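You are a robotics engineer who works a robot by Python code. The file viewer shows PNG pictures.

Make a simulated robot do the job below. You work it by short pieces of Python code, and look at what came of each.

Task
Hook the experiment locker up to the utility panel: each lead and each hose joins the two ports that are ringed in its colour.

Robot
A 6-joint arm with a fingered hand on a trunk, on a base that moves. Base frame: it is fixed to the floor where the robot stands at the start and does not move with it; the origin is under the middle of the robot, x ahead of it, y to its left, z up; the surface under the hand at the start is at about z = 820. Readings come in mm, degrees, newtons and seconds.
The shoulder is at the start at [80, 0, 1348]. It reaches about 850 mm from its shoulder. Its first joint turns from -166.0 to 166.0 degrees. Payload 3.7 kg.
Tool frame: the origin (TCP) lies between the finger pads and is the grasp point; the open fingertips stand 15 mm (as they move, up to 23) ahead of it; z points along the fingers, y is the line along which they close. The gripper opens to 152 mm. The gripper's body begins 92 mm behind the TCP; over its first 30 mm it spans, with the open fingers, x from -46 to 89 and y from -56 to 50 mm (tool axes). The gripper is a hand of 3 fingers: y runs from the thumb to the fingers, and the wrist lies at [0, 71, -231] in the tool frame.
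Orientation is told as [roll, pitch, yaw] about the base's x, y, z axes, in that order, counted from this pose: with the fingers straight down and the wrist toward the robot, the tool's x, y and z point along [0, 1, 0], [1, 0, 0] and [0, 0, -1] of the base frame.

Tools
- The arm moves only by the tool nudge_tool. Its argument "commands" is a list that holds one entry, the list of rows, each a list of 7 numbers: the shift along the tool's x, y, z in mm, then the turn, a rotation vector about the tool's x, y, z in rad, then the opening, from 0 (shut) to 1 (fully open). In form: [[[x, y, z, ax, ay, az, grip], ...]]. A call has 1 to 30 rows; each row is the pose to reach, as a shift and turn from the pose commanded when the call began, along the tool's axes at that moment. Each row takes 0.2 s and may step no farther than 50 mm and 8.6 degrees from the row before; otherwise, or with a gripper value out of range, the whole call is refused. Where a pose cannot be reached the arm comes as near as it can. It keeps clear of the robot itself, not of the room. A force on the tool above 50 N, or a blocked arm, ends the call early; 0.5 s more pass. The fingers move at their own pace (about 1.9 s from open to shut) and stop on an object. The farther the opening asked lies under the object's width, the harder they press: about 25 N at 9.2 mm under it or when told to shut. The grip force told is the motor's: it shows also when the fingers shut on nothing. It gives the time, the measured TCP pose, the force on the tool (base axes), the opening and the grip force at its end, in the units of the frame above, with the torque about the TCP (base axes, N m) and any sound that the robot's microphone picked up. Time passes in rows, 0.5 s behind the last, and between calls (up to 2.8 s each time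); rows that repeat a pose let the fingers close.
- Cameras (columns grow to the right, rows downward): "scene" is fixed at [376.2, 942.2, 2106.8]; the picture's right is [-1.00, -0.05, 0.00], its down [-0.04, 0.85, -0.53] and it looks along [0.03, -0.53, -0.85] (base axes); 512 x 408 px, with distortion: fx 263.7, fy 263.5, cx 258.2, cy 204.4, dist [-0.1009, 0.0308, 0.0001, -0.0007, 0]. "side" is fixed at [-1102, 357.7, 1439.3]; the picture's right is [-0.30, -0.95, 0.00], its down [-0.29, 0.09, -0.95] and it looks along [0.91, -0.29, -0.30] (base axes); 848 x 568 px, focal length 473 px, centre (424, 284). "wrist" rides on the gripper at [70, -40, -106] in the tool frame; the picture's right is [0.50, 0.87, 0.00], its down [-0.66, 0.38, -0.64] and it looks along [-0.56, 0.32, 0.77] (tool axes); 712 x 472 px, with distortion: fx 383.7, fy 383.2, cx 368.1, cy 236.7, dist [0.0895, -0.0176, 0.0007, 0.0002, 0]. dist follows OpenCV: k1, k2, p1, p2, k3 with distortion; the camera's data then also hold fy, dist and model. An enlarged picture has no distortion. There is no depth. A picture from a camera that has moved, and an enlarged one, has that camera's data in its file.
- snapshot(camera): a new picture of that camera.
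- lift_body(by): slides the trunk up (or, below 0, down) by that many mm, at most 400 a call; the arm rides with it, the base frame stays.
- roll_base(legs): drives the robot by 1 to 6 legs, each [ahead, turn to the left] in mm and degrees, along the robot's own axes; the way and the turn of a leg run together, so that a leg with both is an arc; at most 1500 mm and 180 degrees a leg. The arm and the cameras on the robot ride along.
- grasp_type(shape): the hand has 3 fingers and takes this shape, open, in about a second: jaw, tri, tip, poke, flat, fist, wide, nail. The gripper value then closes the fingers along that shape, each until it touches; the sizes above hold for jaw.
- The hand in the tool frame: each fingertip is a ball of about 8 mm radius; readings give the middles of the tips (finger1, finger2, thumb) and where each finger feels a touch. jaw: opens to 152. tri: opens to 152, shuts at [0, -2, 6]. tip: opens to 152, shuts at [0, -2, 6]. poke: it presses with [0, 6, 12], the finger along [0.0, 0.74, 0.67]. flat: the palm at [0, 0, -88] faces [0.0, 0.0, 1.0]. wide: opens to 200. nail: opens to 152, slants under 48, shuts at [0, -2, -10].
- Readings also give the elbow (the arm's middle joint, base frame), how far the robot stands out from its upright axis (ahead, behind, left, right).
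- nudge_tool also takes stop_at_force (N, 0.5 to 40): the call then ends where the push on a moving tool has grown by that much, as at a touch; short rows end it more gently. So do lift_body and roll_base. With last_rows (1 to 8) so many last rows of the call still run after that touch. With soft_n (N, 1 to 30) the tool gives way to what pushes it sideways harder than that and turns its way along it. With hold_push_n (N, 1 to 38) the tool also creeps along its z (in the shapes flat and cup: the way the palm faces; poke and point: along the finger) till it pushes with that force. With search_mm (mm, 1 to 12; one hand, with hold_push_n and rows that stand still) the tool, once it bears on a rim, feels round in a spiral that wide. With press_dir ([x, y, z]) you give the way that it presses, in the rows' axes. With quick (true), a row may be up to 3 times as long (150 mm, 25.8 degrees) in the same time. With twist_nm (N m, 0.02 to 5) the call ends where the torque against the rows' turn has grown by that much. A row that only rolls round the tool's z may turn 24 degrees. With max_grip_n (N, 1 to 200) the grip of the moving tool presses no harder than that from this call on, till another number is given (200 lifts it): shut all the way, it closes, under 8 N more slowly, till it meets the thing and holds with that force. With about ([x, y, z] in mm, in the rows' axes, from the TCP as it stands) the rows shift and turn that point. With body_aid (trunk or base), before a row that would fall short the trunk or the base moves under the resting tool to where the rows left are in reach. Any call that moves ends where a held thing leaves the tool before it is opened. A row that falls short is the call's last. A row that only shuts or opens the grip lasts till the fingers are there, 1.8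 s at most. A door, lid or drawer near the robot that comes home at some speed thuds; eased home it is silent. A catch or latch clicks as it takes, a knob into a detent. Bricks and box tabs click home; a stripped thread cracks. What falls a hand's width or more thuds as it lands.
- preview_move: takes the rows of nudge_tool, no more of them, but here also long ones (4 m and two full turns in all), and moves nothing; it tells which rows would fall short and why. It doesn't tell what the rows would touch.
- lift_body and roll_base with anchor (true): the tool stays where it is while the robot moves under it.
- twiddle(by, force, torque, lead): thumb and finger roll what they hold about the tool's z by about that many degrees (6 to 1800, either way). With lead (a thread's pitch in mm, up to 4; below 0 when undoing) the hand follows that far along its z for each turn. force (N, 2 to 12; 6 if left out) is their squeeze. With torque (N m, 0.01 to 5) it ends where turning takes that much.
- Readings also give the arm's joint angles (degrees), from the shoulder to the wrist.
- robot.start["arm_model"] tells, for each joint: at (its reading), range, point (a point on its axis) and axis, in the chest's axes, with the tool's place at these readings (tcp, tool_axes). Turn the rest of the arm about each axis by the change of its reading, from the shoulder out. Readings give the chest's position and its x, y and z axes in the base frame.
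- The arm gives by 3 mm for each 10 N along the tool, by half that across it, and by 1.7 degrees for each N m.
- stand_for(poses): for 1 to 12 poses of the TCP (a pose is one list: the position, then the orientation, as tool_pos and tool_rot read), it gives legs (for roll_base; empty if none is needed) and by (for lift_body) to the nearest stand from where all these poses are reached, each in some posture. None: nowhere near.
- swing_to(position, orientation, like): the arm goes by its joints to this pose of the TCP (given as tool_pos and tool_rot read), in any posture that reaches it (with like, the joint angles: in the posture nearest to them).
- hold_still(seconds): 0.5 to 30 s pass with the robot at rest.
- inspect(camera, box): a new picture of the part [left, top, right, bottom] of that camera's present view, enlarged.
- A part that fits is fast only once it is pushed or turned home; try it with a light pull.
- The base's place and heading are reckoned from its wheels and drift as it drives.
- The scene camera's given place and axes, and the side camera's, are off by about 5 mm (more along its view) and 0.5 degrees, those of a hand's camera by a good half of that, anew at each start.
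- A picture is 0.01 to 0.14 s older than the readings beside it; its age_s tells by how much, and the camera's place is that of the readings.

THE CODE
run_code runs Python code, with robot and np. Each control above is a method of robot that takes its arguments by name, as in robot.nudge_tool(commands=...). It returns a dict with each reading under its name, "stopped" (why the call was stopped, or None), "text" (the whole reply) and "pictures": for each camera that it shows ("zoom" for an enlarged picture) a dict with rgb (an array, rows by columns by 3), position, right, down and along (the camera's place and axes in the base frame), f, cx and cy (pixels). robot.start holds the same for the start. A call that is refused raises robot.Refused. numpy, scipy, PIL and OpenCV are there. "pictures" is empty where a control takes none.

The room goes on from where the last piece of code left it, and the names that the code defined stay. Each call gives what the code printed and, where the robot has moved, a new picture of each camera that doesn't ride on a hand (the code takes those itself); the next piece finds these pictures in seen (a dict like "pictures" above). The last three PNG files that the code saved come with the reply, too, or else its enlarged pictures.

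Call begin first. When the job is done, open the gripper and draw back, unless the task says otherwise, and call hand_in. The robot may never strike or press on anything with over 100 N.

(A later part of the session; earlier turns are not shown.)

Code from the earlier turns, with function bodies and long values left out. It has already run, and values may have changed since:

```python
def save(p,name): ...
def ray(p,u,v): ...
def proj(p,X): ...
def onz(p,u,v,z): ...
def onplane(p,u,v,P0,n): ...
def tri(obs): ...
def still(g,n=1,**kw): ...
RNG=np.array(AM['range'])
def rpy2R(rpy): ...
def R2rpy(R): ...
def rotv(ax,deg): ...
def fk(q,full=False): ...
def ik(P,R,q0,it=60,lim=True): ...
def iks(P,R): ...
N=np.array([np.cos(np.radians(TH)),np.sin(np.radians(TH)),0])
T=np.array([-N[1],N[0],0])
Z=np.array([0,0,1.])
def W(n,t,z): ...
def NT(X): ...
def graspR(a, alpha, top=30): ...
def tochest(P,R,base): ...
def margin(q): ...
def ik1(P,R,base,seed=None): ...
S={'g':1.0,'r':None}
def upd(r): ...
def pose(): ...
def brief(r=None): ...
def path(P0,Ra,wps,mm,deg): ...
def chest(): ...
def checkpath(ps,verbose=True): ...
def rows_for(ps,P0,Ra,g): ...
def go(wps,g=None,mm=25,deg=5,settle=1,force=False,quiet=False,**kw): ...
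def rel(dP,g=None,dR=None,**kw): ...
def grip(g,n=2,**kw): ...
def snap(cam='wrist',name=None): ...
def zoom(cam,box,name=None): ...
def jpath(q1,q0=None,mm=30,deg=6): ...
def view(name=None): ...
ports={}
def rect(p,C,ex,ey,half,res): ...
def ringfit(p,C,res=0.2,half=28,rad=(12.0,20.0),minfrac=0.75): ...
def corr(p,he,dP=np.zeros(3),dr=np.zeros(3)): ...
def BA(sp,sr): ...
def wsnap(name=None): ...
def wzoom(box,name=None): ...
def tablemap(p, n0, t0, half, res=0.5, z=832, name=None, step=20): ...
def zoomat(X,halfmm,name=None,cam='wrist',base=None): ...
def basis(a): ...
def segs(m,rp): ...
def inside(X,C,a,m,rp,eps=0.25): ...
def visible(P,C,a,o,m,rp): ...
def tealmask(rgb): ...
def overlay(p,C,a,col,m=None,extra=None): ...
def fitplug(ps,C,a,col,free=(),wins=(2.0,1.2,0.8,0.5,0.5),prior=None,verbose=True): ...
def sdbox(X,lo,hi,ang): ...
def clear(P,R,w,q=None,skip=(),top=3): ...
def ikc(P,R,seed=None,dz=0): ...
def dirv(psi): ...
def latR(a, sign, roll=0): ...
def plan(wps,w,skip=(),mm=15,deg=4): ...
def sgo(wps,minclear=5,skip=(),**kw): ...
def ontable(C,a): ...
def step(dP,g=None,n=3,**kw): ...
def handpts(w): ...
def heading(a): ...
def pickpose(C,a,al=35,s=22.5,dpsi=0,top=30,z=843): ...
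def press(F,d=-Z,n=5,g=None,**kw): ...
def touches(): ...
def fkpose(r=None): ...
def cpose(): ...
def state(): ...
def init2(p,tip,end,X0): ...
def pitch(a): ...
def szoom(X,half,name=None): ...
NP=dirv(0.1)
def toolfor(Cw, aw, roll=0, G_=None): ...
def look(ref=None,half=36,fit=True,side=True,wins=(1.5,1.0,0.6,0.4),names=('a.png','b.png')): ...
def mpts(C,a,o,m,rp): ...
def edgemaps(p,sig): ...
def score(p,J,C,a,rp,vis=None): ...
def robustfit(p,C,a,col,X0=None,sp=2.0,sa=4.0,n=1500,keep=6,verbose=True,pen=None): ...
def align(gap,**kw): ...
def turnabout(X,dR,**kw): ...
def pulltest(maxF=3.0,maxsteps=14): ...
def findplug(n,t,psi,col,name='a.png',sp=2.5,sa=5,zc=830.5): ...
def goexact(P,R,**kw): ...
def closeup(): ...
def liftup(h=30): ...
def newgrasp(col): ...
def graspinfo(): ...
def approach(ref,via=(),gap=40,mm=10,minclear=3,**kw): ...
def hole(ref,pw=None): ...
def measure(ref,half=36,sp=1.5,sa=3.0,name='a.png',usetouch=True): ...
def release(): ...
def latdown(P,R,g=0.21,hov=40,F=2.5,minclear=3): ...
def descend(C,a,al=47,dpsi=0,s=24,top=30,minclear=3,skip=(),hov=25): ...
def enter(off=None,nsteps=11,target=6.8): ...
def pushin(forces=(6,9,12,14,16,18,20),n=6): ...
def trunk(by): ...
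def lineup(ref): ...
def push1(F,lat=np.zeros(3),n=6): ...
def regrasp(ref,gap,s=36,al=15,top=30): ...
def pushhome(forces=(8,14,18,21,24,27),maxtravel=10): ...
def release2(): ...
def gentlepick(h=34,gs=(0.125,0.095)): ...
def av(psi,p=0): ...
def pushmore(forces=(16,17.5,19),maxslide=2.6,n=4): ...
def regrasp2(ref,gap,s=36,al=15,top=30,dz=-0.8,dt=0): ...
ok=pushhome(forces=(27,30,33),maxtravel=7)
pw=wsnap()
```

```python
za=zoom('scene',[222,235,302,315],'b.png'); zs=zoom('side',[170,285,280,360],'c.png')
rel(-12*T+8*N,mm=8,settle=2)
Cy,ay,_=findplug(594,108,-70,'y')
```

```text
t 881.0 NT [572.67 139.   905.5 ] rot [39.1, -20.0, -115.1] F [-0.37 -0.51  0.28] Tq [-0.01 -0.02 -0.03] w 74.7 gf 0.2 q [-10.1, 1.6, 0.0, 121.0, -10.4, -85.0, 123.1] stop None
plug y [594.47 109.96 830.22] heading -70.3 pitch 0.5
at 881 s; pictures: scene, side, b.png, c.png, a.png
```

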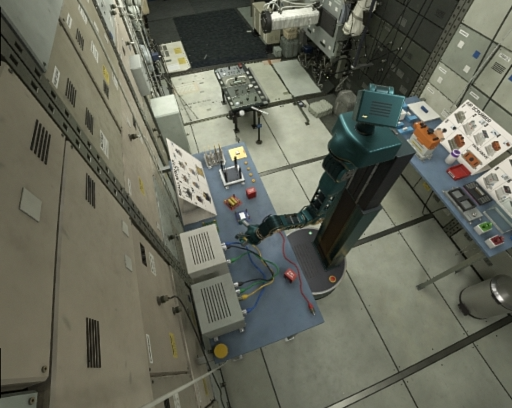

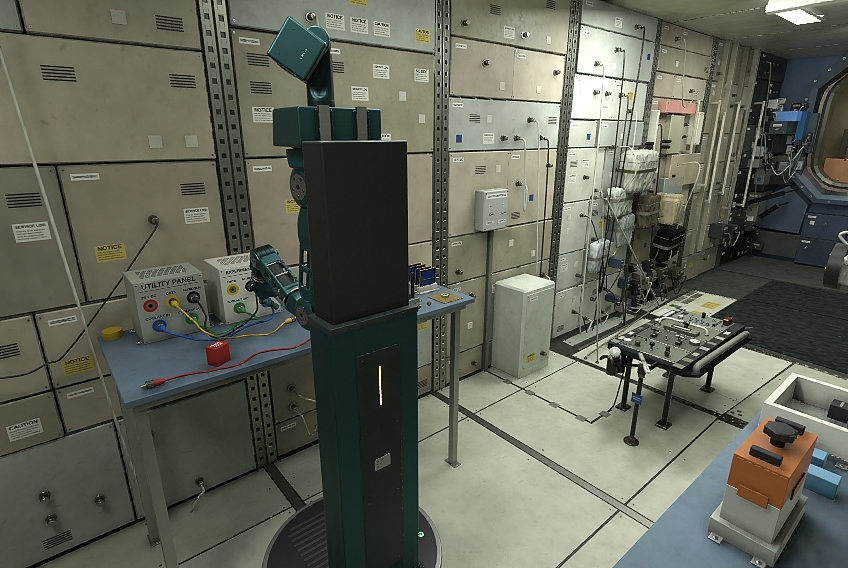

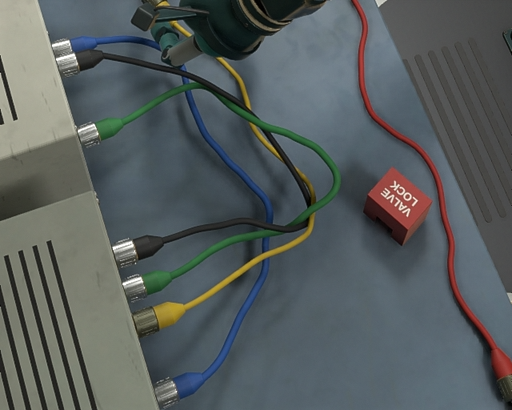

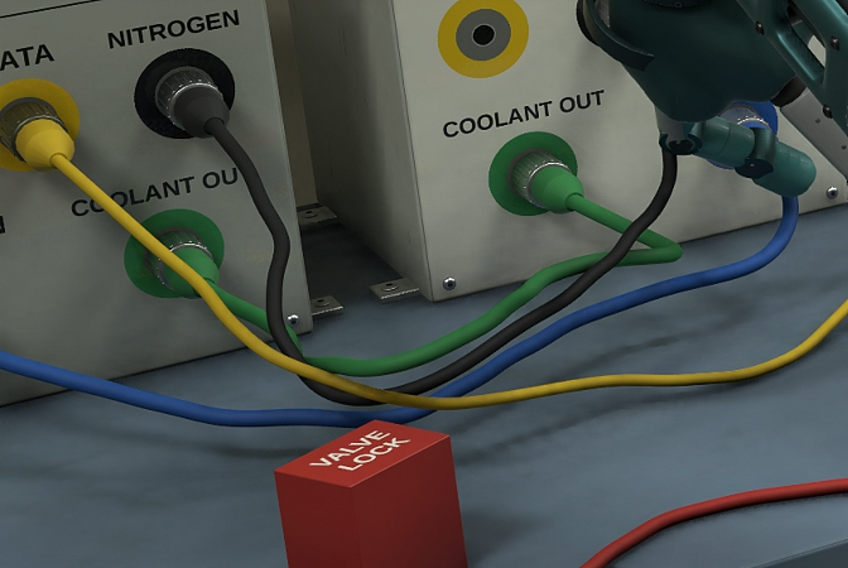

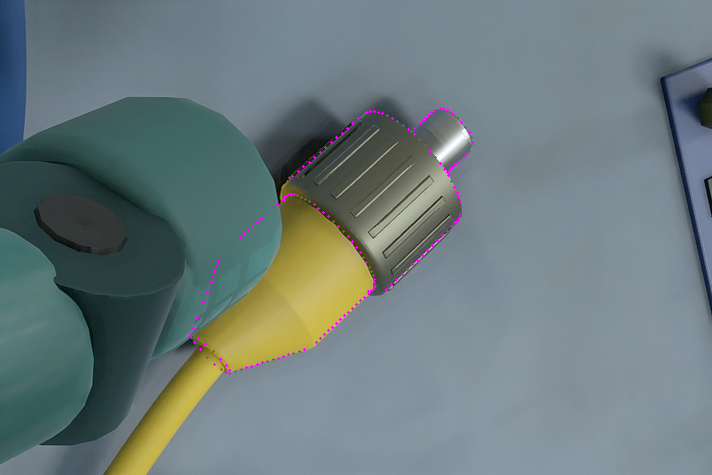

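```python
af=dirv(heading(ay)+90); P=Cy-21*ay+6.5*af; P[2]=838
for al in (84,80):
  R=graspR(af,al,-30)
  for dz in (0,30,50):
    q,e=ikc(P,R,dz=dz); q2,e2=ikc(P+30*Z,R,dz=dz); print(al,dz,q.round(0),round(e,1),q2.round(0),round(e2,1))
  print(clear(P,R,32,q,skip=('table',)))
  H_,nm=handpts(32); X=NT(P+H_[:,:3]@R.T)
  print([(n_,x.round(0).tolist(),h[3]) for n_,x,h in zip(nm,X,H_)])
```

```text
84 0 [  20.   18.    0.   92.   46. -108.   93.] 0.0 [  20.   19.    0.   97.   47. -112.   97.] 0.0
84 30 [  20.   17.    0.   87.   45. -103.   88.] 0.0 [  20.   18.    0.   92.   46. -108.   93.] 0.0
84 50 [  20.   17.    0.   83.   44. -100.   85.] 0.0 [  20.   17.    0.   89.   45. -105.   90.] 0.0
[(27.1, 'L', 'cam'), (50.2, 'radio', 'f20'), (58.5, 'comp', 'f10')]
[('f10', [620.0, 101.0, 915.0], np.float64(10.495)), ('f10', [626.0, 97.0, 898.0], np.float64(10.99)), ('f10', [633.0, 94.0, 880.0], np.float64(11.5)), ('f11', [630.0, 97.0, 870.0], np.float64(11.004999999999999)), ('f11', [628.0, 100.0, 859.0], np.float64(10.51)), ('f11', [625.0, 104.0, 848.0], np.float64(10.0)), ('f12', [622.0, 107.0, 844.0], np.float64(10.165)), ('f12', [619.0, 110.0, 840.0], np.float64(10.33)), ('f12', [615.0, 114.0, 836.0], np.float64(10.5)), ('f20', [545.0, 114.0, 908.0], np.float64(10.495)), ('f20', [541.0, 113.0, 890.0], np.float64(10.99)), ('f20', [536.0, 112.0, 871.0], np.float64(11.5)), ('f21', [542.0, 113.0, 861.0], np.float64(11.004999999999999)), ('f21', [547.0, 115.0, 852.0], np.float64(10.51)), ('f21', [552.0, 117.0, 841.0], np.float64(10.0)), ('f22', [557.0, 119.0, 838.0], np.float64(10.165)), ('f22', [562.0, 121.0, 835.0], np.float64(10.33)), ('f22', [568.0, 123.0, 832.0], np.float64(10.5)), ('th0', [594.0, 173.0, 915.0], np.float64(10.495)), ('th0', [597.0, 179.0, 898.0], np.float64(10.99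)), ('th0', [600.0, 186.0, 880.0], np.float64(11.5)), ('th1', [600.0, 182.0, 870.0], np.float64(11.004999999999999)), ('th1', [600.0, 178.0, 859.0], np.float64(10.51)), ('th1', [600.0, 174.0, 848.0], np.float64(10.0)), ('th2', [600.0, 169.0, 844.0], np.float64(10.165)), ('th2', [599.0, 164.0, 840.0], np.float64(10.33)), ('th2', [599.0, 160.0, 836.0], np.float64(10.5)), ('palm', [616.0, 122.0, 946.0], np.float64(16.0)), ('palm', [608.0, 122.0, 970.0], np.float64(18.0)), ('palm', [609.0, 106.0, 945.0], np.float64(16.0)), ('palm', [602.0, 109.0, 969.0], np.float64(18.0)), ('palm', [595.0, 96.0, 943.0], np.float64(16.0)), ('palm', [590.0, 101.0, 967.0], np.float64(18.0)), ('palm', [577.0, 95.0, 942.0], np.float64(16.0)), ('palm', [576.0, 100.0, 966.0], np.float64(18.0)), ('palm', [561.0, 102.0, 940.0], np.float64(16.0)), ('palm', [563.0, 106.0, 965.0], np.float64(18.0)), ('palm', [551.0, 117.0, 940.0], np.float64(16.0)), ('palm', [555.0, 118.0, 964.0], np.float64(18.0)), ('palm', [550.0, 134.0, 940.0], np.float64(16.0)), ('palm', [553.0, 132.0, 965.0], np.float64(18.0)), ('palm', [557.0, 150.0, 942.0], np.float64(16.0)), ('palm', [559.0, 145.0, 966.0], np.float64(18.0)), ('palm', [572.0, 160.0, 943.0], np.float64(16.0)), ('palm', [571.0, 154.0, 967.0], np.float64(18.0)), ('palm', [589.0, 162.0, 945.0], np.float64(16.0)), ('palm', [586.0, 155.0, 969.0], np.float64(18.0)), ('palm', [605.0, 154.0, 946.0], np.float64(16.0)), ('palm', [599.0, 149.0, 970.0], np.float64(18.0)), ('palm', [615.0, 140.0, 947.0], np.float64(16.0)), ('palm', [607.0, 137.0, 970.0], np.float64(18.0)), ('cam', [663.0, 157.0, 959.0], np.float64(19.0)), ('flange', [577.0, 120.0, 991.0], np.float64(33.0)), ('flange', [572.0, 101.0, 1011.0], np.float64(33.0)), ('flange', [567.0, 83.0, 1032.0], np.float64(33.0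)), ('wrist', [558.0, 54.0, 1064.0], np.float64(46.0))]
80 0 [  22.   16.    0.   94.   48. -106.   90.] 0.0 [  22.   17.    0.   99.   50. -110.   95.] 0.0
80 30 [  22.   15.    0.   89.   47. -102.   85.] 0.0 [  22.   16.    0.   94.   48. -106.   90.] 0.0
80 50 [ 22.  15.   0.  85.  46. -99.  82.] 0.0 [  22.   15.    0.   91.   47. -103.   87.] 0.0
[(35.2, 'L', 'cam'), (48.5, 'radio', 'f20'), (61.0, 'comp', 'f10')]
[('f10', [615.0, 99.0, 915.0], np.float64(10.495)), ('f10', [622.0, 96.0, 899.0], np.float64(10.99)), ('f10', [630.0, 93.0, 882.0], np.float64(11.5)), ('f11', [628.0, 96.0, 871.0], np.float64(11.004999999999999)), ('f11', [627.0, 100.0, 861.0], np.float64(10.51)), ('f11', [625.0, 103.0, 850.0], np.float64(10.0)), ('f12', [622.0, 107.0, 846.0], np.float64(10.165)), ('f12', [618.0, 110.0, 842.0], np.float64(10.33)), ('f12', [615.0, 114.0, 837.0], np.float64(10.5)), ('f20', [540.0, 113.0, 904.0], np.float64(10.495)), ('f20', [537.0, 112.0, 886.0], np.float64(10.99)), ('f20', [534.0, 111.0, 867.0], np.float64(11.5)), ('f21', [540.0, 113.0, 857.0], np.float64(11.004999999999999)), ('f21', [546.0, 115.0, 848.0], np.float64(10.51)), ('f21', [552.0, 117.0, 838.0], np.float64(10.0)), ('f22', [557.0, 119.0, 836.0], np.float64(10.165)), ('f22', [563.0, 121.0, 833.0], np.float64(10.33)), ('f22', [568.0, 123.0, 830.0], np.float64(10.5)), ('th0', [589.0, 171.0, 915.0], np.float64(10.495)), ('th0', [593.0, 178.0, 899.0], np.float64(10.99)), ('th0', [597.0, 185.0, 882.0], np.float64(11.5)), ('th1', [598.0, 182.0, 871.0], np.float64(11.004999999999999)), ('th1', [599.0, 178.0, 861.0], np.float64(10.51)), ('th1', [600.0, 174.0, 850.0], np.float64(10.0)), ('th2', [599.0, 169.0, 846.0], np.float64(10.165)), ('th2', [599.0, 164.0, 842.0], np.float64(10.33)), ('th2', [599.0, 160.0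, 837.0], np.float64(10.5)), ('palm', [609.0, 119.0, 948.0], np.float64(16.0)), ('palm', [599.0, 119.0, 970.0], np.float64(18.0)), ('palm', [602.0, 104.0, 945.0], np.float64(16.0)), ('palm', [593.0, 106.0, 968.0], np.float64(18.0)), ('palm', [588.0, 94.0, 942.0], np.float64(16.0)), ('palm', [582.0, 98.0, 966.0], np.float64(18.0)), ('palm', [570.0, 92.0, 939.0], np.float64(16.0)), ('palm', [567.0, 97.0, 964.0], np.float64(18.0)), ('palm', [555.0, 100.0, 937.0], np.float64(16.0)), ('palm', [554.0, 103.0, 962.0], np.float64(18.0)), ('palm', [545.0, 114.0, 936.0], np.float64(16.0)), ('palm', [546.0, 115.0, 961.0], np.float64(18.0)), ('palm', [543.0, 132.0, 937.0], np.float64(16.0)), ('palm', [545.0, 129.0, 962.0], np.float64(18.0)), ('palm', [551.0, 148.0, 939.0], np.float64(16.0)), ('palm', [551.0, 143.0, 964.0], np.float64(18.0)), ('palm', [565.0, 158.0, 942.0], np.float64(16.0)), ('palm', [563.0, 151.0, 966.0], np.float64(18.0)), ('palm', [582.0, 159.0, 945.0], np.float64(16.0)), ('palm', [577.0, 152.0, 968.0], np.float64(18.0)), ('palm', [598.0, 151.0, 948.0], np.float64(16.0)), ('palm', [590.0, 146.0, 970.0], np.float64(18.0)), ('palm', [608.0, 137.0, 948.0], np.float64(16.0)), ('palm', [598.0, 134.0, 971.0], np.float64(18.0)), ('cam', [655.0, 154.0, 964.0], np.float64(19.0)), ('flange', [567.0, 116.0, 990.0], np.float64(33.0)), ('flange', [561.0, 97.0, 1009.0], np.float64(33.0)), ('flange', [554.0, 79.0, 1028.0], np.float64(33.0)), ('wrist', [544.0, 49.0, 1059.0], np.float64(46.0))]
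at 881 s; pictures: none, as the robot has not moved
```

```python
R=graspR(af,82,-30); P=Cy-19*ay+6.5*af; P[2]=838
grip(0.21)
sgo([(W(560,125,900),graspR(dirv(-25),70,0))],mm=10,deg=4,settle=1)
latdown(P,R,hov=35)
zoomat(Cy-20*ay,50,'a.png')
```

```text
t 882.4 NT [572.58 139.03 905.5 ] rot [39.2, -20.1, -115.2] F [ 0.22 -0.2   0.17] Tq [-0.02 -0.02  0.02] w 31.7 gf 0.0 q [-10.1, 1.5, 0.0, 121.1, -10.4, -85.0, 123.1] stop None
   tips [[20.3, 12.5, 6.3], [-21.4, 11.7, 6.1], [-0.5, -24.6, 6.4]]
path: rows 9 margin 13.6 err 0.0 end q [  20.    4.    0.  124.   39. -101.  104.]
  clearance [(59.1, 'table', 'f22', 8), (60.7, 'radio', 'f12', 8), (66.6, 'L', 'cam', 0)]
t 884.6 NT [559.97 122.77 899.4 ] rot [19.9, -0.1, -93.0] F [-0.15 -0.37  0.  ] Tq [ 0.01 -0.04 -0.03] w 31.7 gf 0.0 q [20.0, 3.8, 0.0, 123.0, 39.3, -100.8, 103.6] stop None
path: rows 9 margin 3.2 err 0.0 end q [  21.   17.    0.   93.   47. -107.   91.]
  clearance [(30.4, 'L', 'cam', 5), (47.5, 'radio', 'f20', 8), (58.4, 'comp', 'f10', 8)]
t 889.4 NT [593.6  130.75 842.7 ] rot [7.1, 3.8, -78.1] F [-0.04 -0.63  0.4 ] Tq [0.02 0.01 0.  ] w 32.1 gf 0.0 q [21.1, 16.9, 0.0, 93.0, 46.7, -106.8, 91.2] stop None
t 891.2 NT [594.8  128.65 838.1 ] rot [7.0, 3.8, -78.1] F [-0.1  -0.17  1.38] Tq [-0.03  0.1   0.01] w 31.3 gf 0.0 q [21.0, 16.8, 0.0, 92.3, 46.5, -106.4, 90.7] stop None
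    touch : [[14.4, 10.4, 7.4], [-19.3, 9.7, 15.0], None]
   cam-pose [594.1  129.11 837.86] tips [[20.3, 12.5, 6.3], [-20.3, 12.3, 5.8], [-0.5, -24.6, 6.4]] touch(world) [[607.3, 116.6, 831.6], [575.5, 123.7, 820.0], None]
at 891 s; pictures: scene, side, a.png
```

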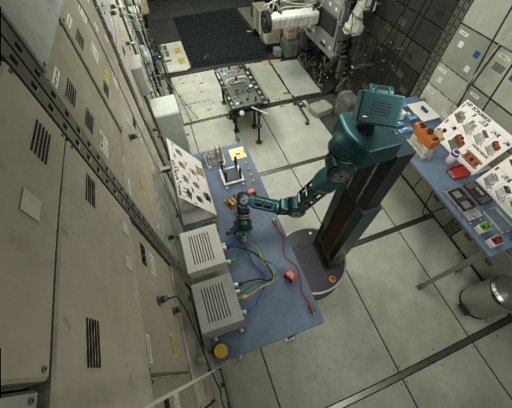

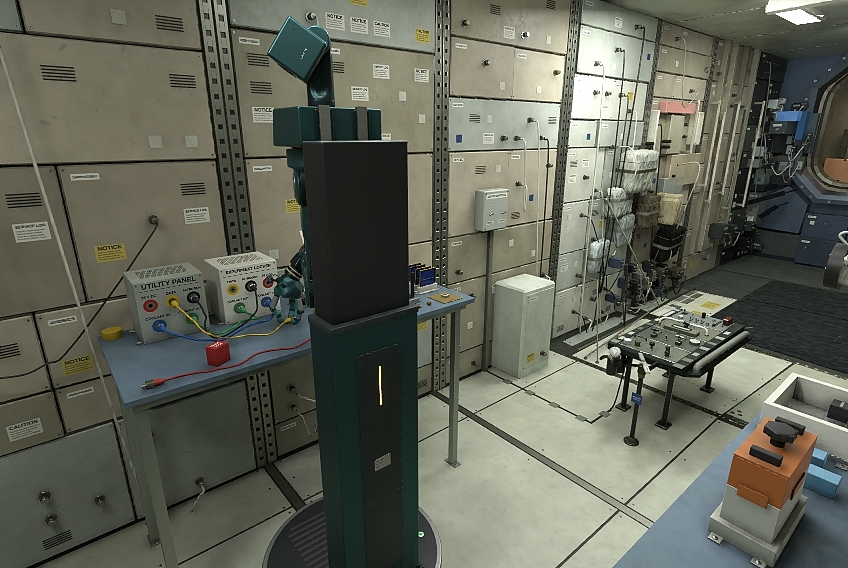

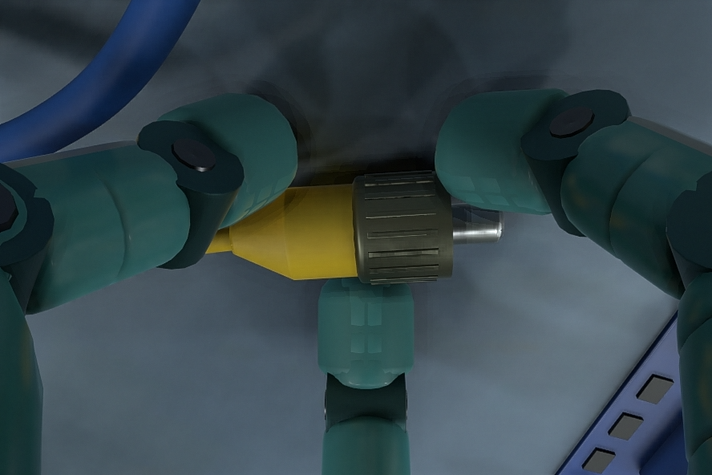

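```python
grip(0.03,4); state()
r=rel([0,0,22],mm=4,settle=2); state()
sgo([(W(520,125,860),graspR(dirv(8),82,-30)),(W(440,135,862),graspR(dirv(-15),82,-30))],mm=8,deg=3,settle=2,stop_at_force=5); state(); zoomat(cpose()[0]-5*Z,50,'a.png')
zoom('scene',[222,215,312,305],'b.png'); zoom('side',[130,255,310,375],'c.png')
```

```text
t 892.9 NT [595.33 128.87 838.  ] rot [7.0, 3.7, -78.2] F [-0.61 -0.05  3.67] Tq [0.   0.05 0.  ] w 26.1 gf 25.1 q [21.0, 16.8, 0.0, 92.2, 46.5, -106.3, 90.7] stop None
    touch : [[11.1, 7.2, 3.8], [-16.5, 8.9, 5.7], [-4.3, -8.1, 1.4]]
   tips [[16.1, 9.0, 4.1], [-20.3, 12.3, 5.8], [-0.5, -10.9, 2.1]]
   cam-pose [594.54 129.24 837.92] tips [[16.1, 9.0, 4.1], [-20.3, 12.3, 5.8], [-0.5, -10.9, 2.1]] touch(world) [[604.6, 120.3, 835.0], [577.6, 123.8, 829.7], [592.0, 138.0, 836.5]]
t 895.0 NT [595.29 128.78 858.9 ] rot [7.0, 3.9, -77.7] F [ 0.13 -0.27 -0.09] Tq [ 0.02 -0.04  0.  ] w 26.0 gf 24.6 q [21.0, 17.7, 0.0, 95.6, 47.6, -109.5, 93.7] stop None
    touch : [[4.2, 4.9, 0.4], [-14.8, 7.9, 4.0], [-4.0, -10.9, 4.5]]
   cam-pose [594.66 129.81 860.1 ] tips [[8.3, 5.7, -0.5], [-18.4, 11.1, 5.5], [0.6, -14.4, 3.0]] touch(world) [[598.0, 124.3, 859.9], [579.4, 124.8, 853.8], [593.2, 141.4, 855.9]]
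path: rows 12 margin 4.9 err 0.0 end q [ 31. -13.   0. 134.  41. -99. 116.]
  clearance [(22.6, 'table', 'f22', 0), (33.3, 'radio', 'f11', 5), (41.3, 'L', 'cam', 0), (123.3, 'batt', 'f10', 7)]
t 902.1 NT [440.25 134.79 861.6 ] rot [7.1, 3.9, -112.9] F [ 0.14 -0.12 -0.56] Tq [-0.03  0.02  0.  ] w 25.9 gf 24.9 q [30.0, -13.9, 0.0, 133.5, 40.9, -97.3, 115.1] stop None
    touch : [[5.6, 6.3, 1.8], [-15.3, 7.6, 4.4], [-3.3, -10.1, 3.9]]
   cam-pose [439.37 135.87 862.51] tips [[9.6, 5.5, 1.5], [-17.1, 10.6, 5.4], [0.6, -14.4, 3.0]] touch(world) [[439.1, 127.4, 861.0], [423.9, 141.1, 855.7], [444.7, 145.2, 858.9]]
at 902 s; pictures: scene, side, a.png, b.png, c.png
```

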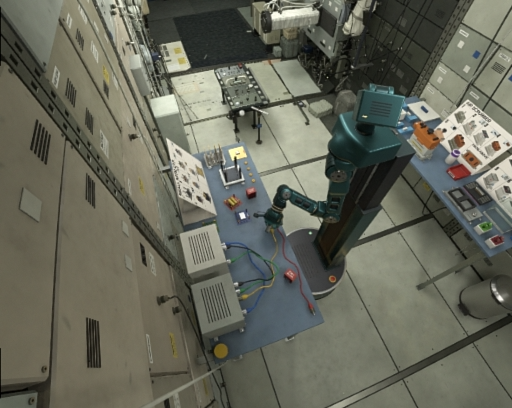

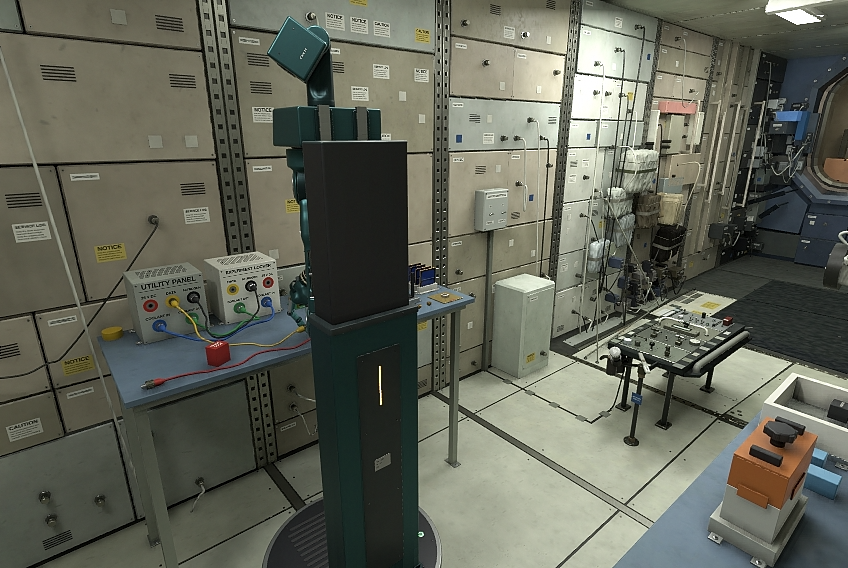

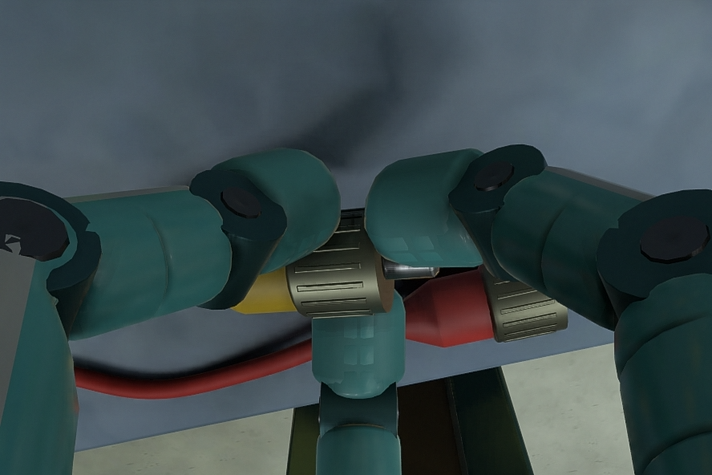

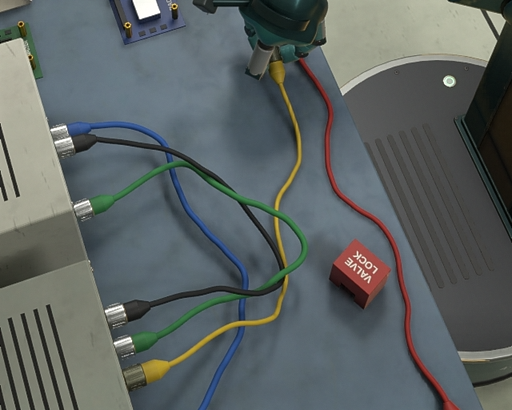

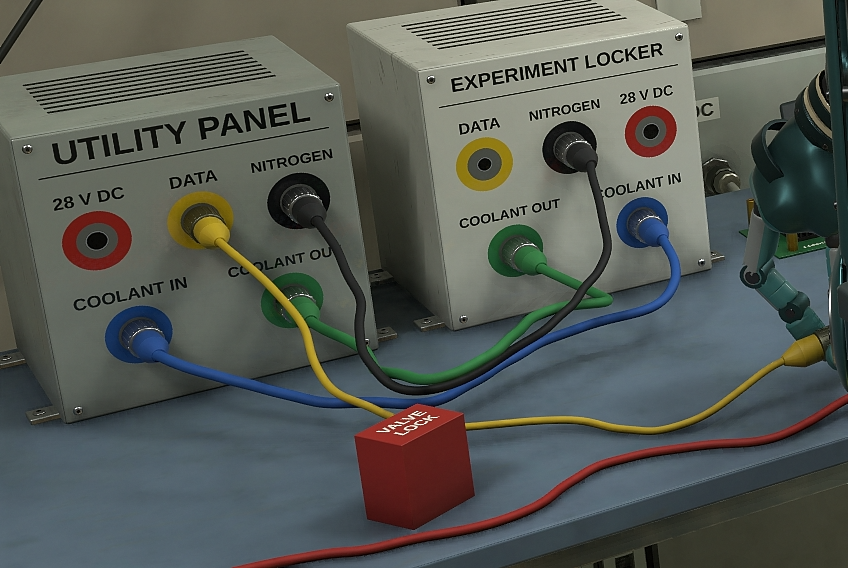

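```python
wp=[(W(435,200,900),graspR(dirv(-25),72,-30)),(W(430,280,980),graspR(dirv(-35),55,-30)),(W(435,375,1080),graspR(dirv(-35),40,-30)),(W(500,330,1120),graspR(dirv(-25),35,-30)),(W(540,220,1080),graspR(dirv(-15),45,-30)),(W(520,150,960),graspR(dirv(-5),65,-30))]
for dz in (0,50,100,140):
    q=S['r']['joint angles']; out=[]
    for w_ in wp:
        q,e=ikc(*w_,seed=q,dz=dz); out.append((q.round(0).astype(int).tolist(),round(float(e),1)))
    print(dz,out)
print(RNG)
```

```text
0 [([3, -26, 0, 147, 20, -75, 138], 4.7), ([-60, -16, 0, 147, -48, -89, 172], 51.7), ([-80, 9, 0, 142, -73, -97, 166], 0.0), ([-61, 6, 0, 147, -50, -88, 149], 42.9), ([-6, -2, 0, 147, 15, -90, 135], 110.0), ([25, -3, 0, 141, 49, -100, 117], 0.0)]
50 [([3, -29, 0, 138, 21, -62, 134], 0.0), ([-61, -21, 0, 144, -50, -80, 172], 77.5), ([-80, 2, 0, 136, -72, -93, 172], 24.6), ([-61, -4, 0, 147, -51, -78, 161], 10.5), ([-6, -12, 0, 147, 16, -72, 130], 58.4), ([25, -8, 0, 134, 48, -91, 107], 0.0)]
100 [([3, -30, 0, 127, 24, -52, 128], 0.0), ([-62, -23, 0, 134, -52, -73, 172], 114.6), ([-80, -3, 0, 129, -72, -90, 172], 68.4), ([-61, -11, 0, 141, -55, -69, 172], 4.5), ([-6, -19, 0, 146, 18, -58, 125], 0.0), ([25, -12, 0, 125, 48, -83, 98], 0.0)]
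140 [([3, -29, 0, 118, 28, -44, 123], 0.0), ([-63, -23, 0, 126, -55, -69, 172], 143.6), ([-80, -5, 0, 122, -72, -87, 172], 101.1), ([-61, -15, 0, 135, -59, -63, 172], 40.8), ([-6, -22, 0, 139, 21, -47, 120], 0.0), ([25, -13, 0, 118, 49, -77, 91], 0.0)]
[[-164.  164.]
 [ -66.  124.]
 [   0.    0.]
 [   2.  147.]
 [-164.  164.]
 [-115.   55.]
 [-172.  172.]]
at 902 s; pictures: none, as the robot has not moved
```

```python
def marg(q): 
    m=np.minimum(q-RNG[:,0],RNG[:,1]-q); m[2]=99; return m.min()
for dz in (90,130):
  print('dz',dz)
  for Pw in [(440,135,862),(435,210,910),(435,290,980),(440,370,1070),(510,330,1100),(540,220,1050),(490,150,900)]:
    best=[]
    for psi in (-45,-30,-15,0):
        for al in (55,65,75,85):
            q,e=ikc(W(*Pw),graspR(dirv(psi),al,-30),dz=dz)
            if e<0.5: best.append((round(float(marg(q))),psi,al))
    print('  ',Pw,sorted(best,reverse=True)[:8])
```

```text
dz 90
   (440, 135, 862) [(34, -15, 55), (32, -30, 55), (30, -15, 85), (30, -15, 65), (29, -15, 75), (29, -30, 85), (29, -30, 65), (27, -30, 75)]
   (435, 210, 910) [(22, 0, 55), (21, -15, 55), (20, 0, 85), (18, 0, 75), (18, 0, 65), (17, -15, 85), (17, -15, 65), (16, -15, 75)]
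   (435, 290, 980) [(7, 0, 85), (6, 0, 55), (5, -15, 85), (4, 0, 75), (4, 0, 65), (4, -15, 65), (3, -15, 75), (1, -30, 85)]
   (440, 370, 1070) [(1, 0, 85), (0, -15, 85)]
   (510, 330, 1100) [(3, -30, 75), (3, -30, 55), (2, -30, 65), (1, 0, 75), (1, -15, 75)]
   (540, 220, 1050) [(10, 0, 75), (10, -30, 85), (8, -15, 75), (7, 0, 65), (7, -15, 85), (7, -30, 75), (5, 0, 55), (4, -15, 65)]
   (490, 150, 900) [(31, 0, 55), (29, 0, 65), (28, -15, 85), (28, -15, 55), (27, -30, 85), (27, -30, 55), (26, -15, 75), (26, -15, 65)]
dz 130
   (440, 135, 862) [(40, -15, 65), (39, -15, 75), (38, -15, 55), (38, -30, 85), (37, -30, 75), (37, -30, 65), (36, -15, 85), (36, -45, 85)]
   (435, 210, 910) [(31, 0, 55), (29, -15, 55), (28, 0, 85), (27, 0, 65), (26, 0, 75), (26, -15, 85), (26, -15, 65), (24, -15, 75)]
   (435, 290, 980) [(15, 0, 55), (14, 0, 85), (12, 0, 65), (12, -15, 85), (11, 0, 75), (11, -15, 75), (11, -15, 65), (1, -30, 85)]
   (440, 370, 1070) [(5, 0, 85), (2, -15, 75), (1, 0, 75), (1, 0, 55), (1, -15, 85)]
   (510, 330, 1100) [(8, -15, 85), (5, 0, 85), (5, 0, 75), (5, -15, 75), (3, -15, 65), (3, -15, 55), (2, 0, 65), (2, -30, 75)]
   (540, 220, 1050) [(16, 0, 75), (16, -30, 85), (15, -15, 85), (13, -15, 75), (12, 0, 65), (12, 0, 55), (12, -30, 75), (11, -30, 55)]
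   (490, 150, 900) [(39, 0, 55), (37, -15, 55), (36, 0, 65), (36, -30, 55), (35, -15, 85), (35, -30, 85), (34, -15, 75), (34, -15, 65)]
at 902 s; pictures: none, as the robot has not moved
```

```python
trunk(125)
Rl=graspR(dirv(-15),80,-30)
sgo([(W(437,215,910),Rl),(W(445,300,985),Rl),(W(460,375,1055),Rl)],mm=10,deg=3,settle=3,stop_at_force=4); state()
zoom('scene',[222,225,312,315],'b.png'); zoom('side',[130,225,340,375],'c.png')
```

```text
t 904.7 NT [438.62 135.56 861.  ] rot [7.1, 3.9, -112.9] F [ 0.19 -0.07  0.7 ] Tq [-0.    0.02 -0.02] w 25.6 gf 25.0 q [30.0, -16.9, 0.0, 108.5, 42.0, -76.1, 96.6] stop None
    touch : [[4.7, 6.6, 2.0], [-14.7, 7.6, 4.2], [-4.0, -9.5, 3.1]]
   chest [27.3, 223.4, 1448.3]
path: rows 22 margin 3.3 err 0.0 end q [-38.  -1.   0. 139.  -1. -93. 169.]
  clearance [(31.3, 'table', 'f22', 0), (78.3, 'radio', 'f11', 0), (122.7, 'cube', 'f22', 13), (158.4, 'batt', 'f10', 0)]
t 908.3 NT [441.01 191.65 897.3 ] rot [8.0, 4.6, -112.8] F [-0.26 -0.11 -0.1 ] Tq [0.   0.01 0.01] w 25.6 gf 24.9 q [14.3, -21.6, 0.0, 119.3, 36.5, -70.2, 112.7] stop None
    touch : [[5.0, 6.5, 1.7], [-15.1, 7.6, 4.5], [-3.8, -10.1, 3.6]]
    out of reach, approached as far as the arm can : row 1 (row 1: the arm would meet the robot's body; short by 5.0 mm and 0.0 degrees)
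   cam-pose [440.57 191.54 896.95] tips [[9.7, 4.4, 2.6], [-18.2, 11.0, 3.9], [0.0, -13.0, 2.8]] touch(world) [[439.7, 183.3, 895.4], [425.4, 196.6, 889.8], [445.6, 201.2, 893.7]]
at 908 s; pictures: scene, side, b.png, c.png
```

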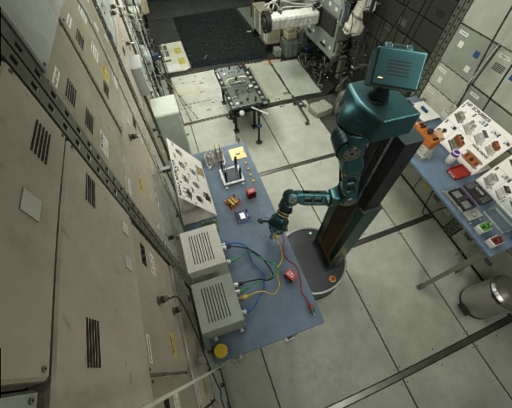

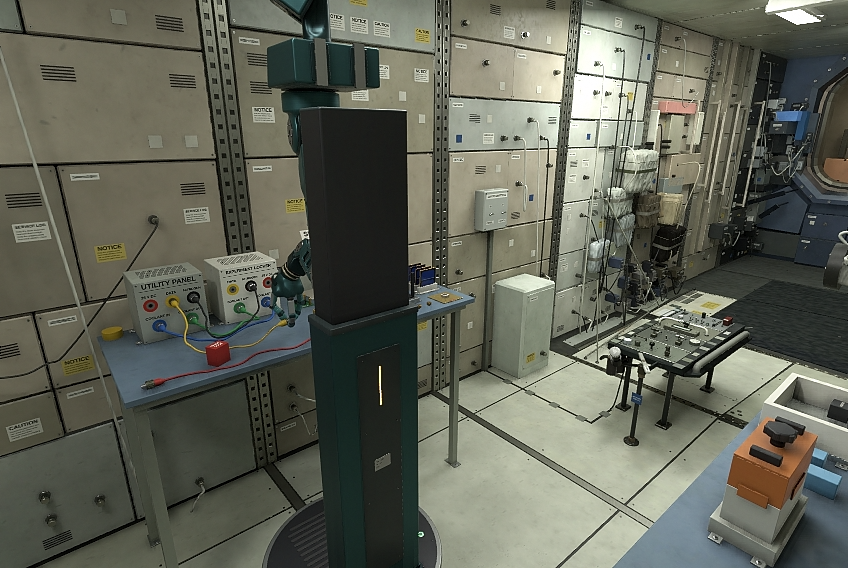

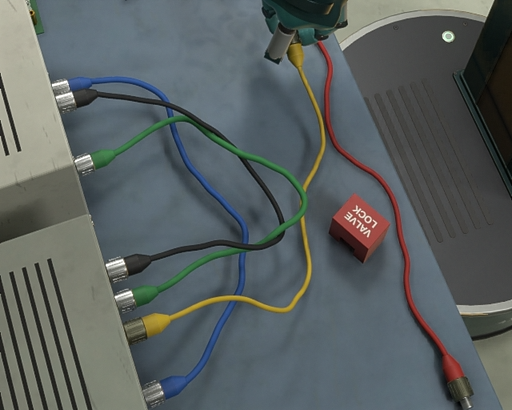

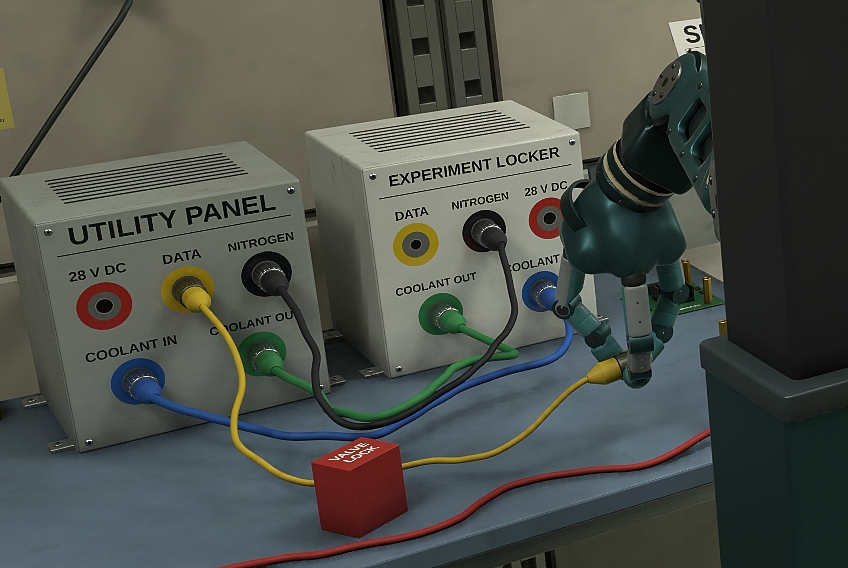

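```python
def prev(wps,mm=25,deg=6):
    P0,Ra=pose(); ps=path(P0,Ra,wps,mm,deg)
    r=robot.preview_move(commands=[rows_for(ps[:30],P0,Ra,S['g'])]); print(len(ps),r['text'][:600]); return r
for n_,psi,al in ((465,-15,84),(475,-5,84),(490,-5,84)):
    Rl=graspR(dirv(psi),al,-30)
    prev([(W(n_,215,920),Rl),(W(n_,300,985),Rl),(W(n_,375,1040),Rl)])
```

```text
11 every row is in reach
fingertips at the last pose, as now bent (base frame): [[295.0, 513.0, 1039.0], [268.0, 518.0, 1034.0], [294.0, 533.0, 1038.0]]
11 every row is in reach
fingertips at the last pose, as now bent (base frame): [[306.0, 518.0, 1039.0], [278.0, 518.0, 1034.0], [301.0, 538.0, 1038.0]]
12 every row is in reach
fingertips at the last pose, as now bent (base frame): [[320.0, 524.0, 1039.0], [292.0, 524.0, 1034.0], [315.0, 543.0, 1038.0]]
at 908 s; pictures: scene, side
```

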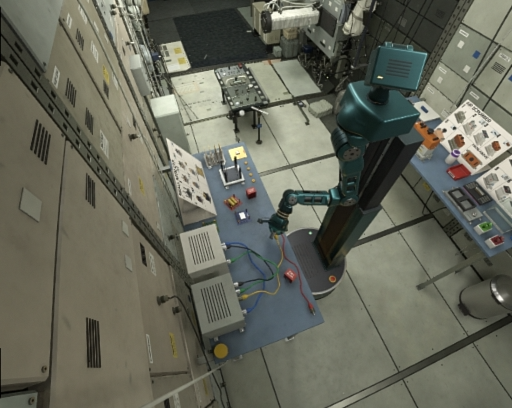

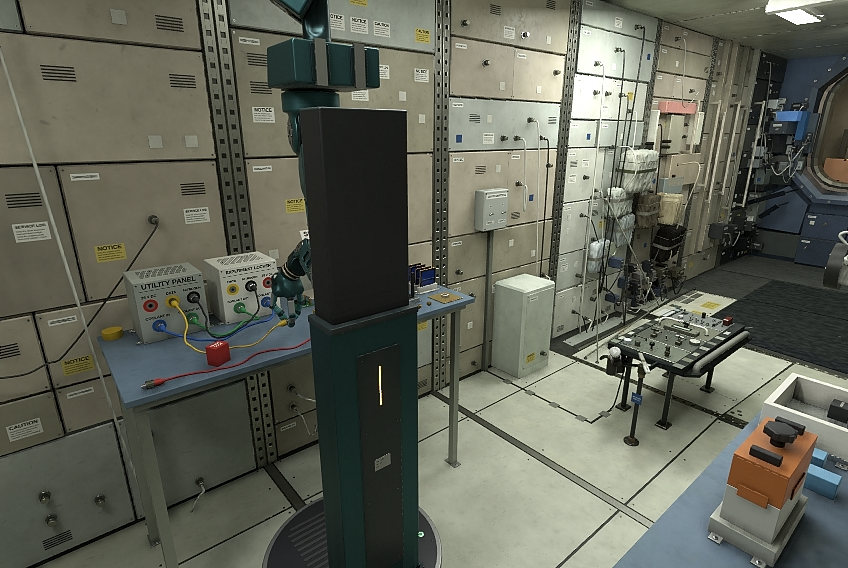

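```python
Rl=graspR(dirv(-15),84,-30)
sgo([(W(465,215,920),Rl),(W(463,290,980),Rl)],mm=10,deg=3,settle=3,stop_at_force=4); state()
zoom('scene',[222,225,312,315],'b.png'); zoom('side',[130,225,340,375],'c.png')
```

```text
path: rows 10 margin 14.6 err 0.0 end q [-15. -12.   0. 132.  17. -80. 151.]
  clearance [(68.3, 'table', 'f22', 0), (124.9, 'radio', 'f11', 0), (127.5, 'cube', 'f22', 9), (156.2, 'L', 'cam', 2)]
t 914.9 NT [461.53 290.24 980.1 ] rot [5.2, 3.1, -113.0] F [-0.14 -0.05 -0.01] Tq [-0.03  0.01 -0.02] w 26.0 gf 24.8 q [-15.2, -12.8, 0.0, 131.8, 17.1, -78.9, 150.3] stop None
    touch : [[4.7, 7.2, 2.3], [-15.3, 7.6, 4.0], [-3.6, -10.6, 3.1]]
   cam-pose [461.28 290.62 979.49] tips [[9.1, 5.5, 0.6], [-18.2, 11.0, 3.9], [0.0, -13.0, 2.8]] touch(world) [[459.7, 282.1, 977.2], [445.6, 296.0, 973.7], [466.6, 300.6, 976.7]]
at 915 s; pictures: scene, side, b.png, c.png
```

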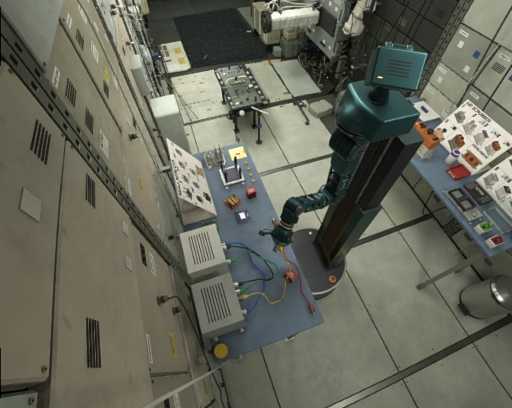

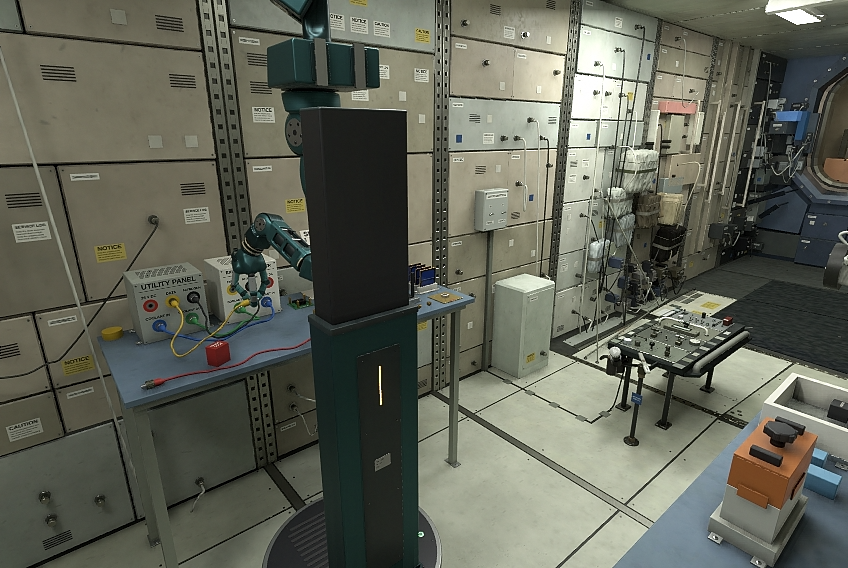

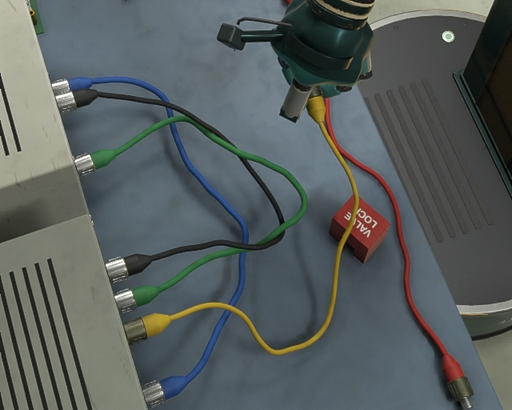

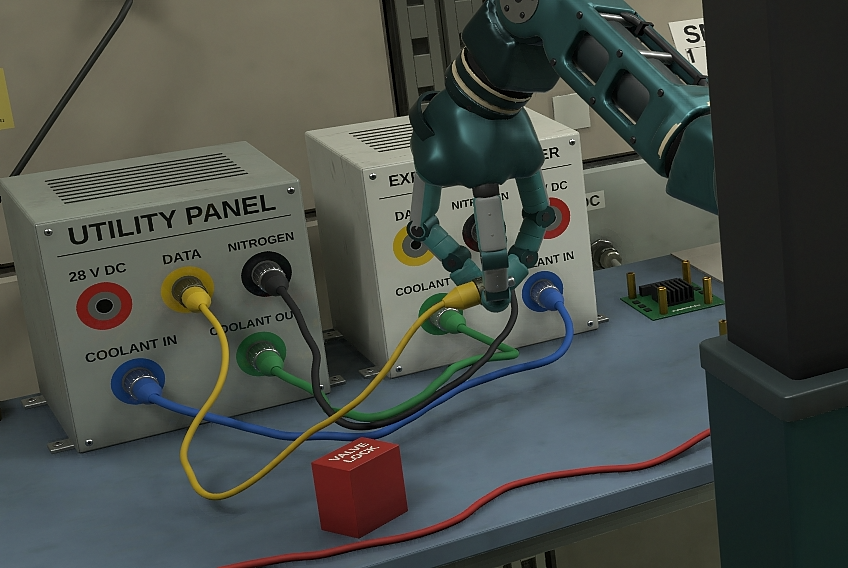

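```python
wps=[(W(530,260,1020),graspR(dirv(-5),82,-30)),(W(540,170,1010),graspR(dirv(5),80,-30)),(W(505,135,920),graspR(dirv(8),82,-30)),(W(495,130,862),graspR(dirv(8),83,-30))]
prev(wps)
sgo(wps,mm=10,deg=3,settle=3,stop_at_force=4); state()
zoom('scene',[222,215,312,305],'b.png'); zoom('side',[130,225,340,375],'c.png'); zoomat(cpose()[0]-5*Z,50,'a.png')
```

```text
16 every row is in reach
fingertips at the last pose, as now bent (base frame): [[420.0, 301.0, 862.0], [393.0, 295.0, 856.0], [411.0, 319.0, 860.0]]
path: rows 24 margin 10.5 err 0.0 end q [ 27.  -2.   0.  96.  44. -93.  84.]
  clearance [(25.9, 'table', 'f22', 23), (38.6, 'radio', 'f11', 23), (119.1, 'L', 'cam', 18), (137.2, 'cube', 'f22', 0)]
t 930.1 NT [494.81 129.68 862.5 ] rot [6.3, 3.5, -89.8] F [ 0.02  0.14 -0.29] Tq [-0.02 -0.01  0.  ] w 25.9 gf 24.9 q [27.4, -2.3, 0.0, 95.5, 44.0, -92.1, 83.5] stop None
    touch : [[5.1, 8.0, 1.7], [-14.4, 7.7, 3.8], [-2.6, -10.7, 2.6]]
   cam-pose [494.99 128.97 863.13] tips [[8.7, 4.9, 2.1], [-19.0, 10.8, 3.5], [0.0, -13.0, 2.8]] touch(world) [[496.9, 119.7, 861.5], [479.4, 127.3, 857.3], [496.9, 139.9, 860.9]]
at 930 s; pictures: scene, side, b.png, c.png, a.png
```

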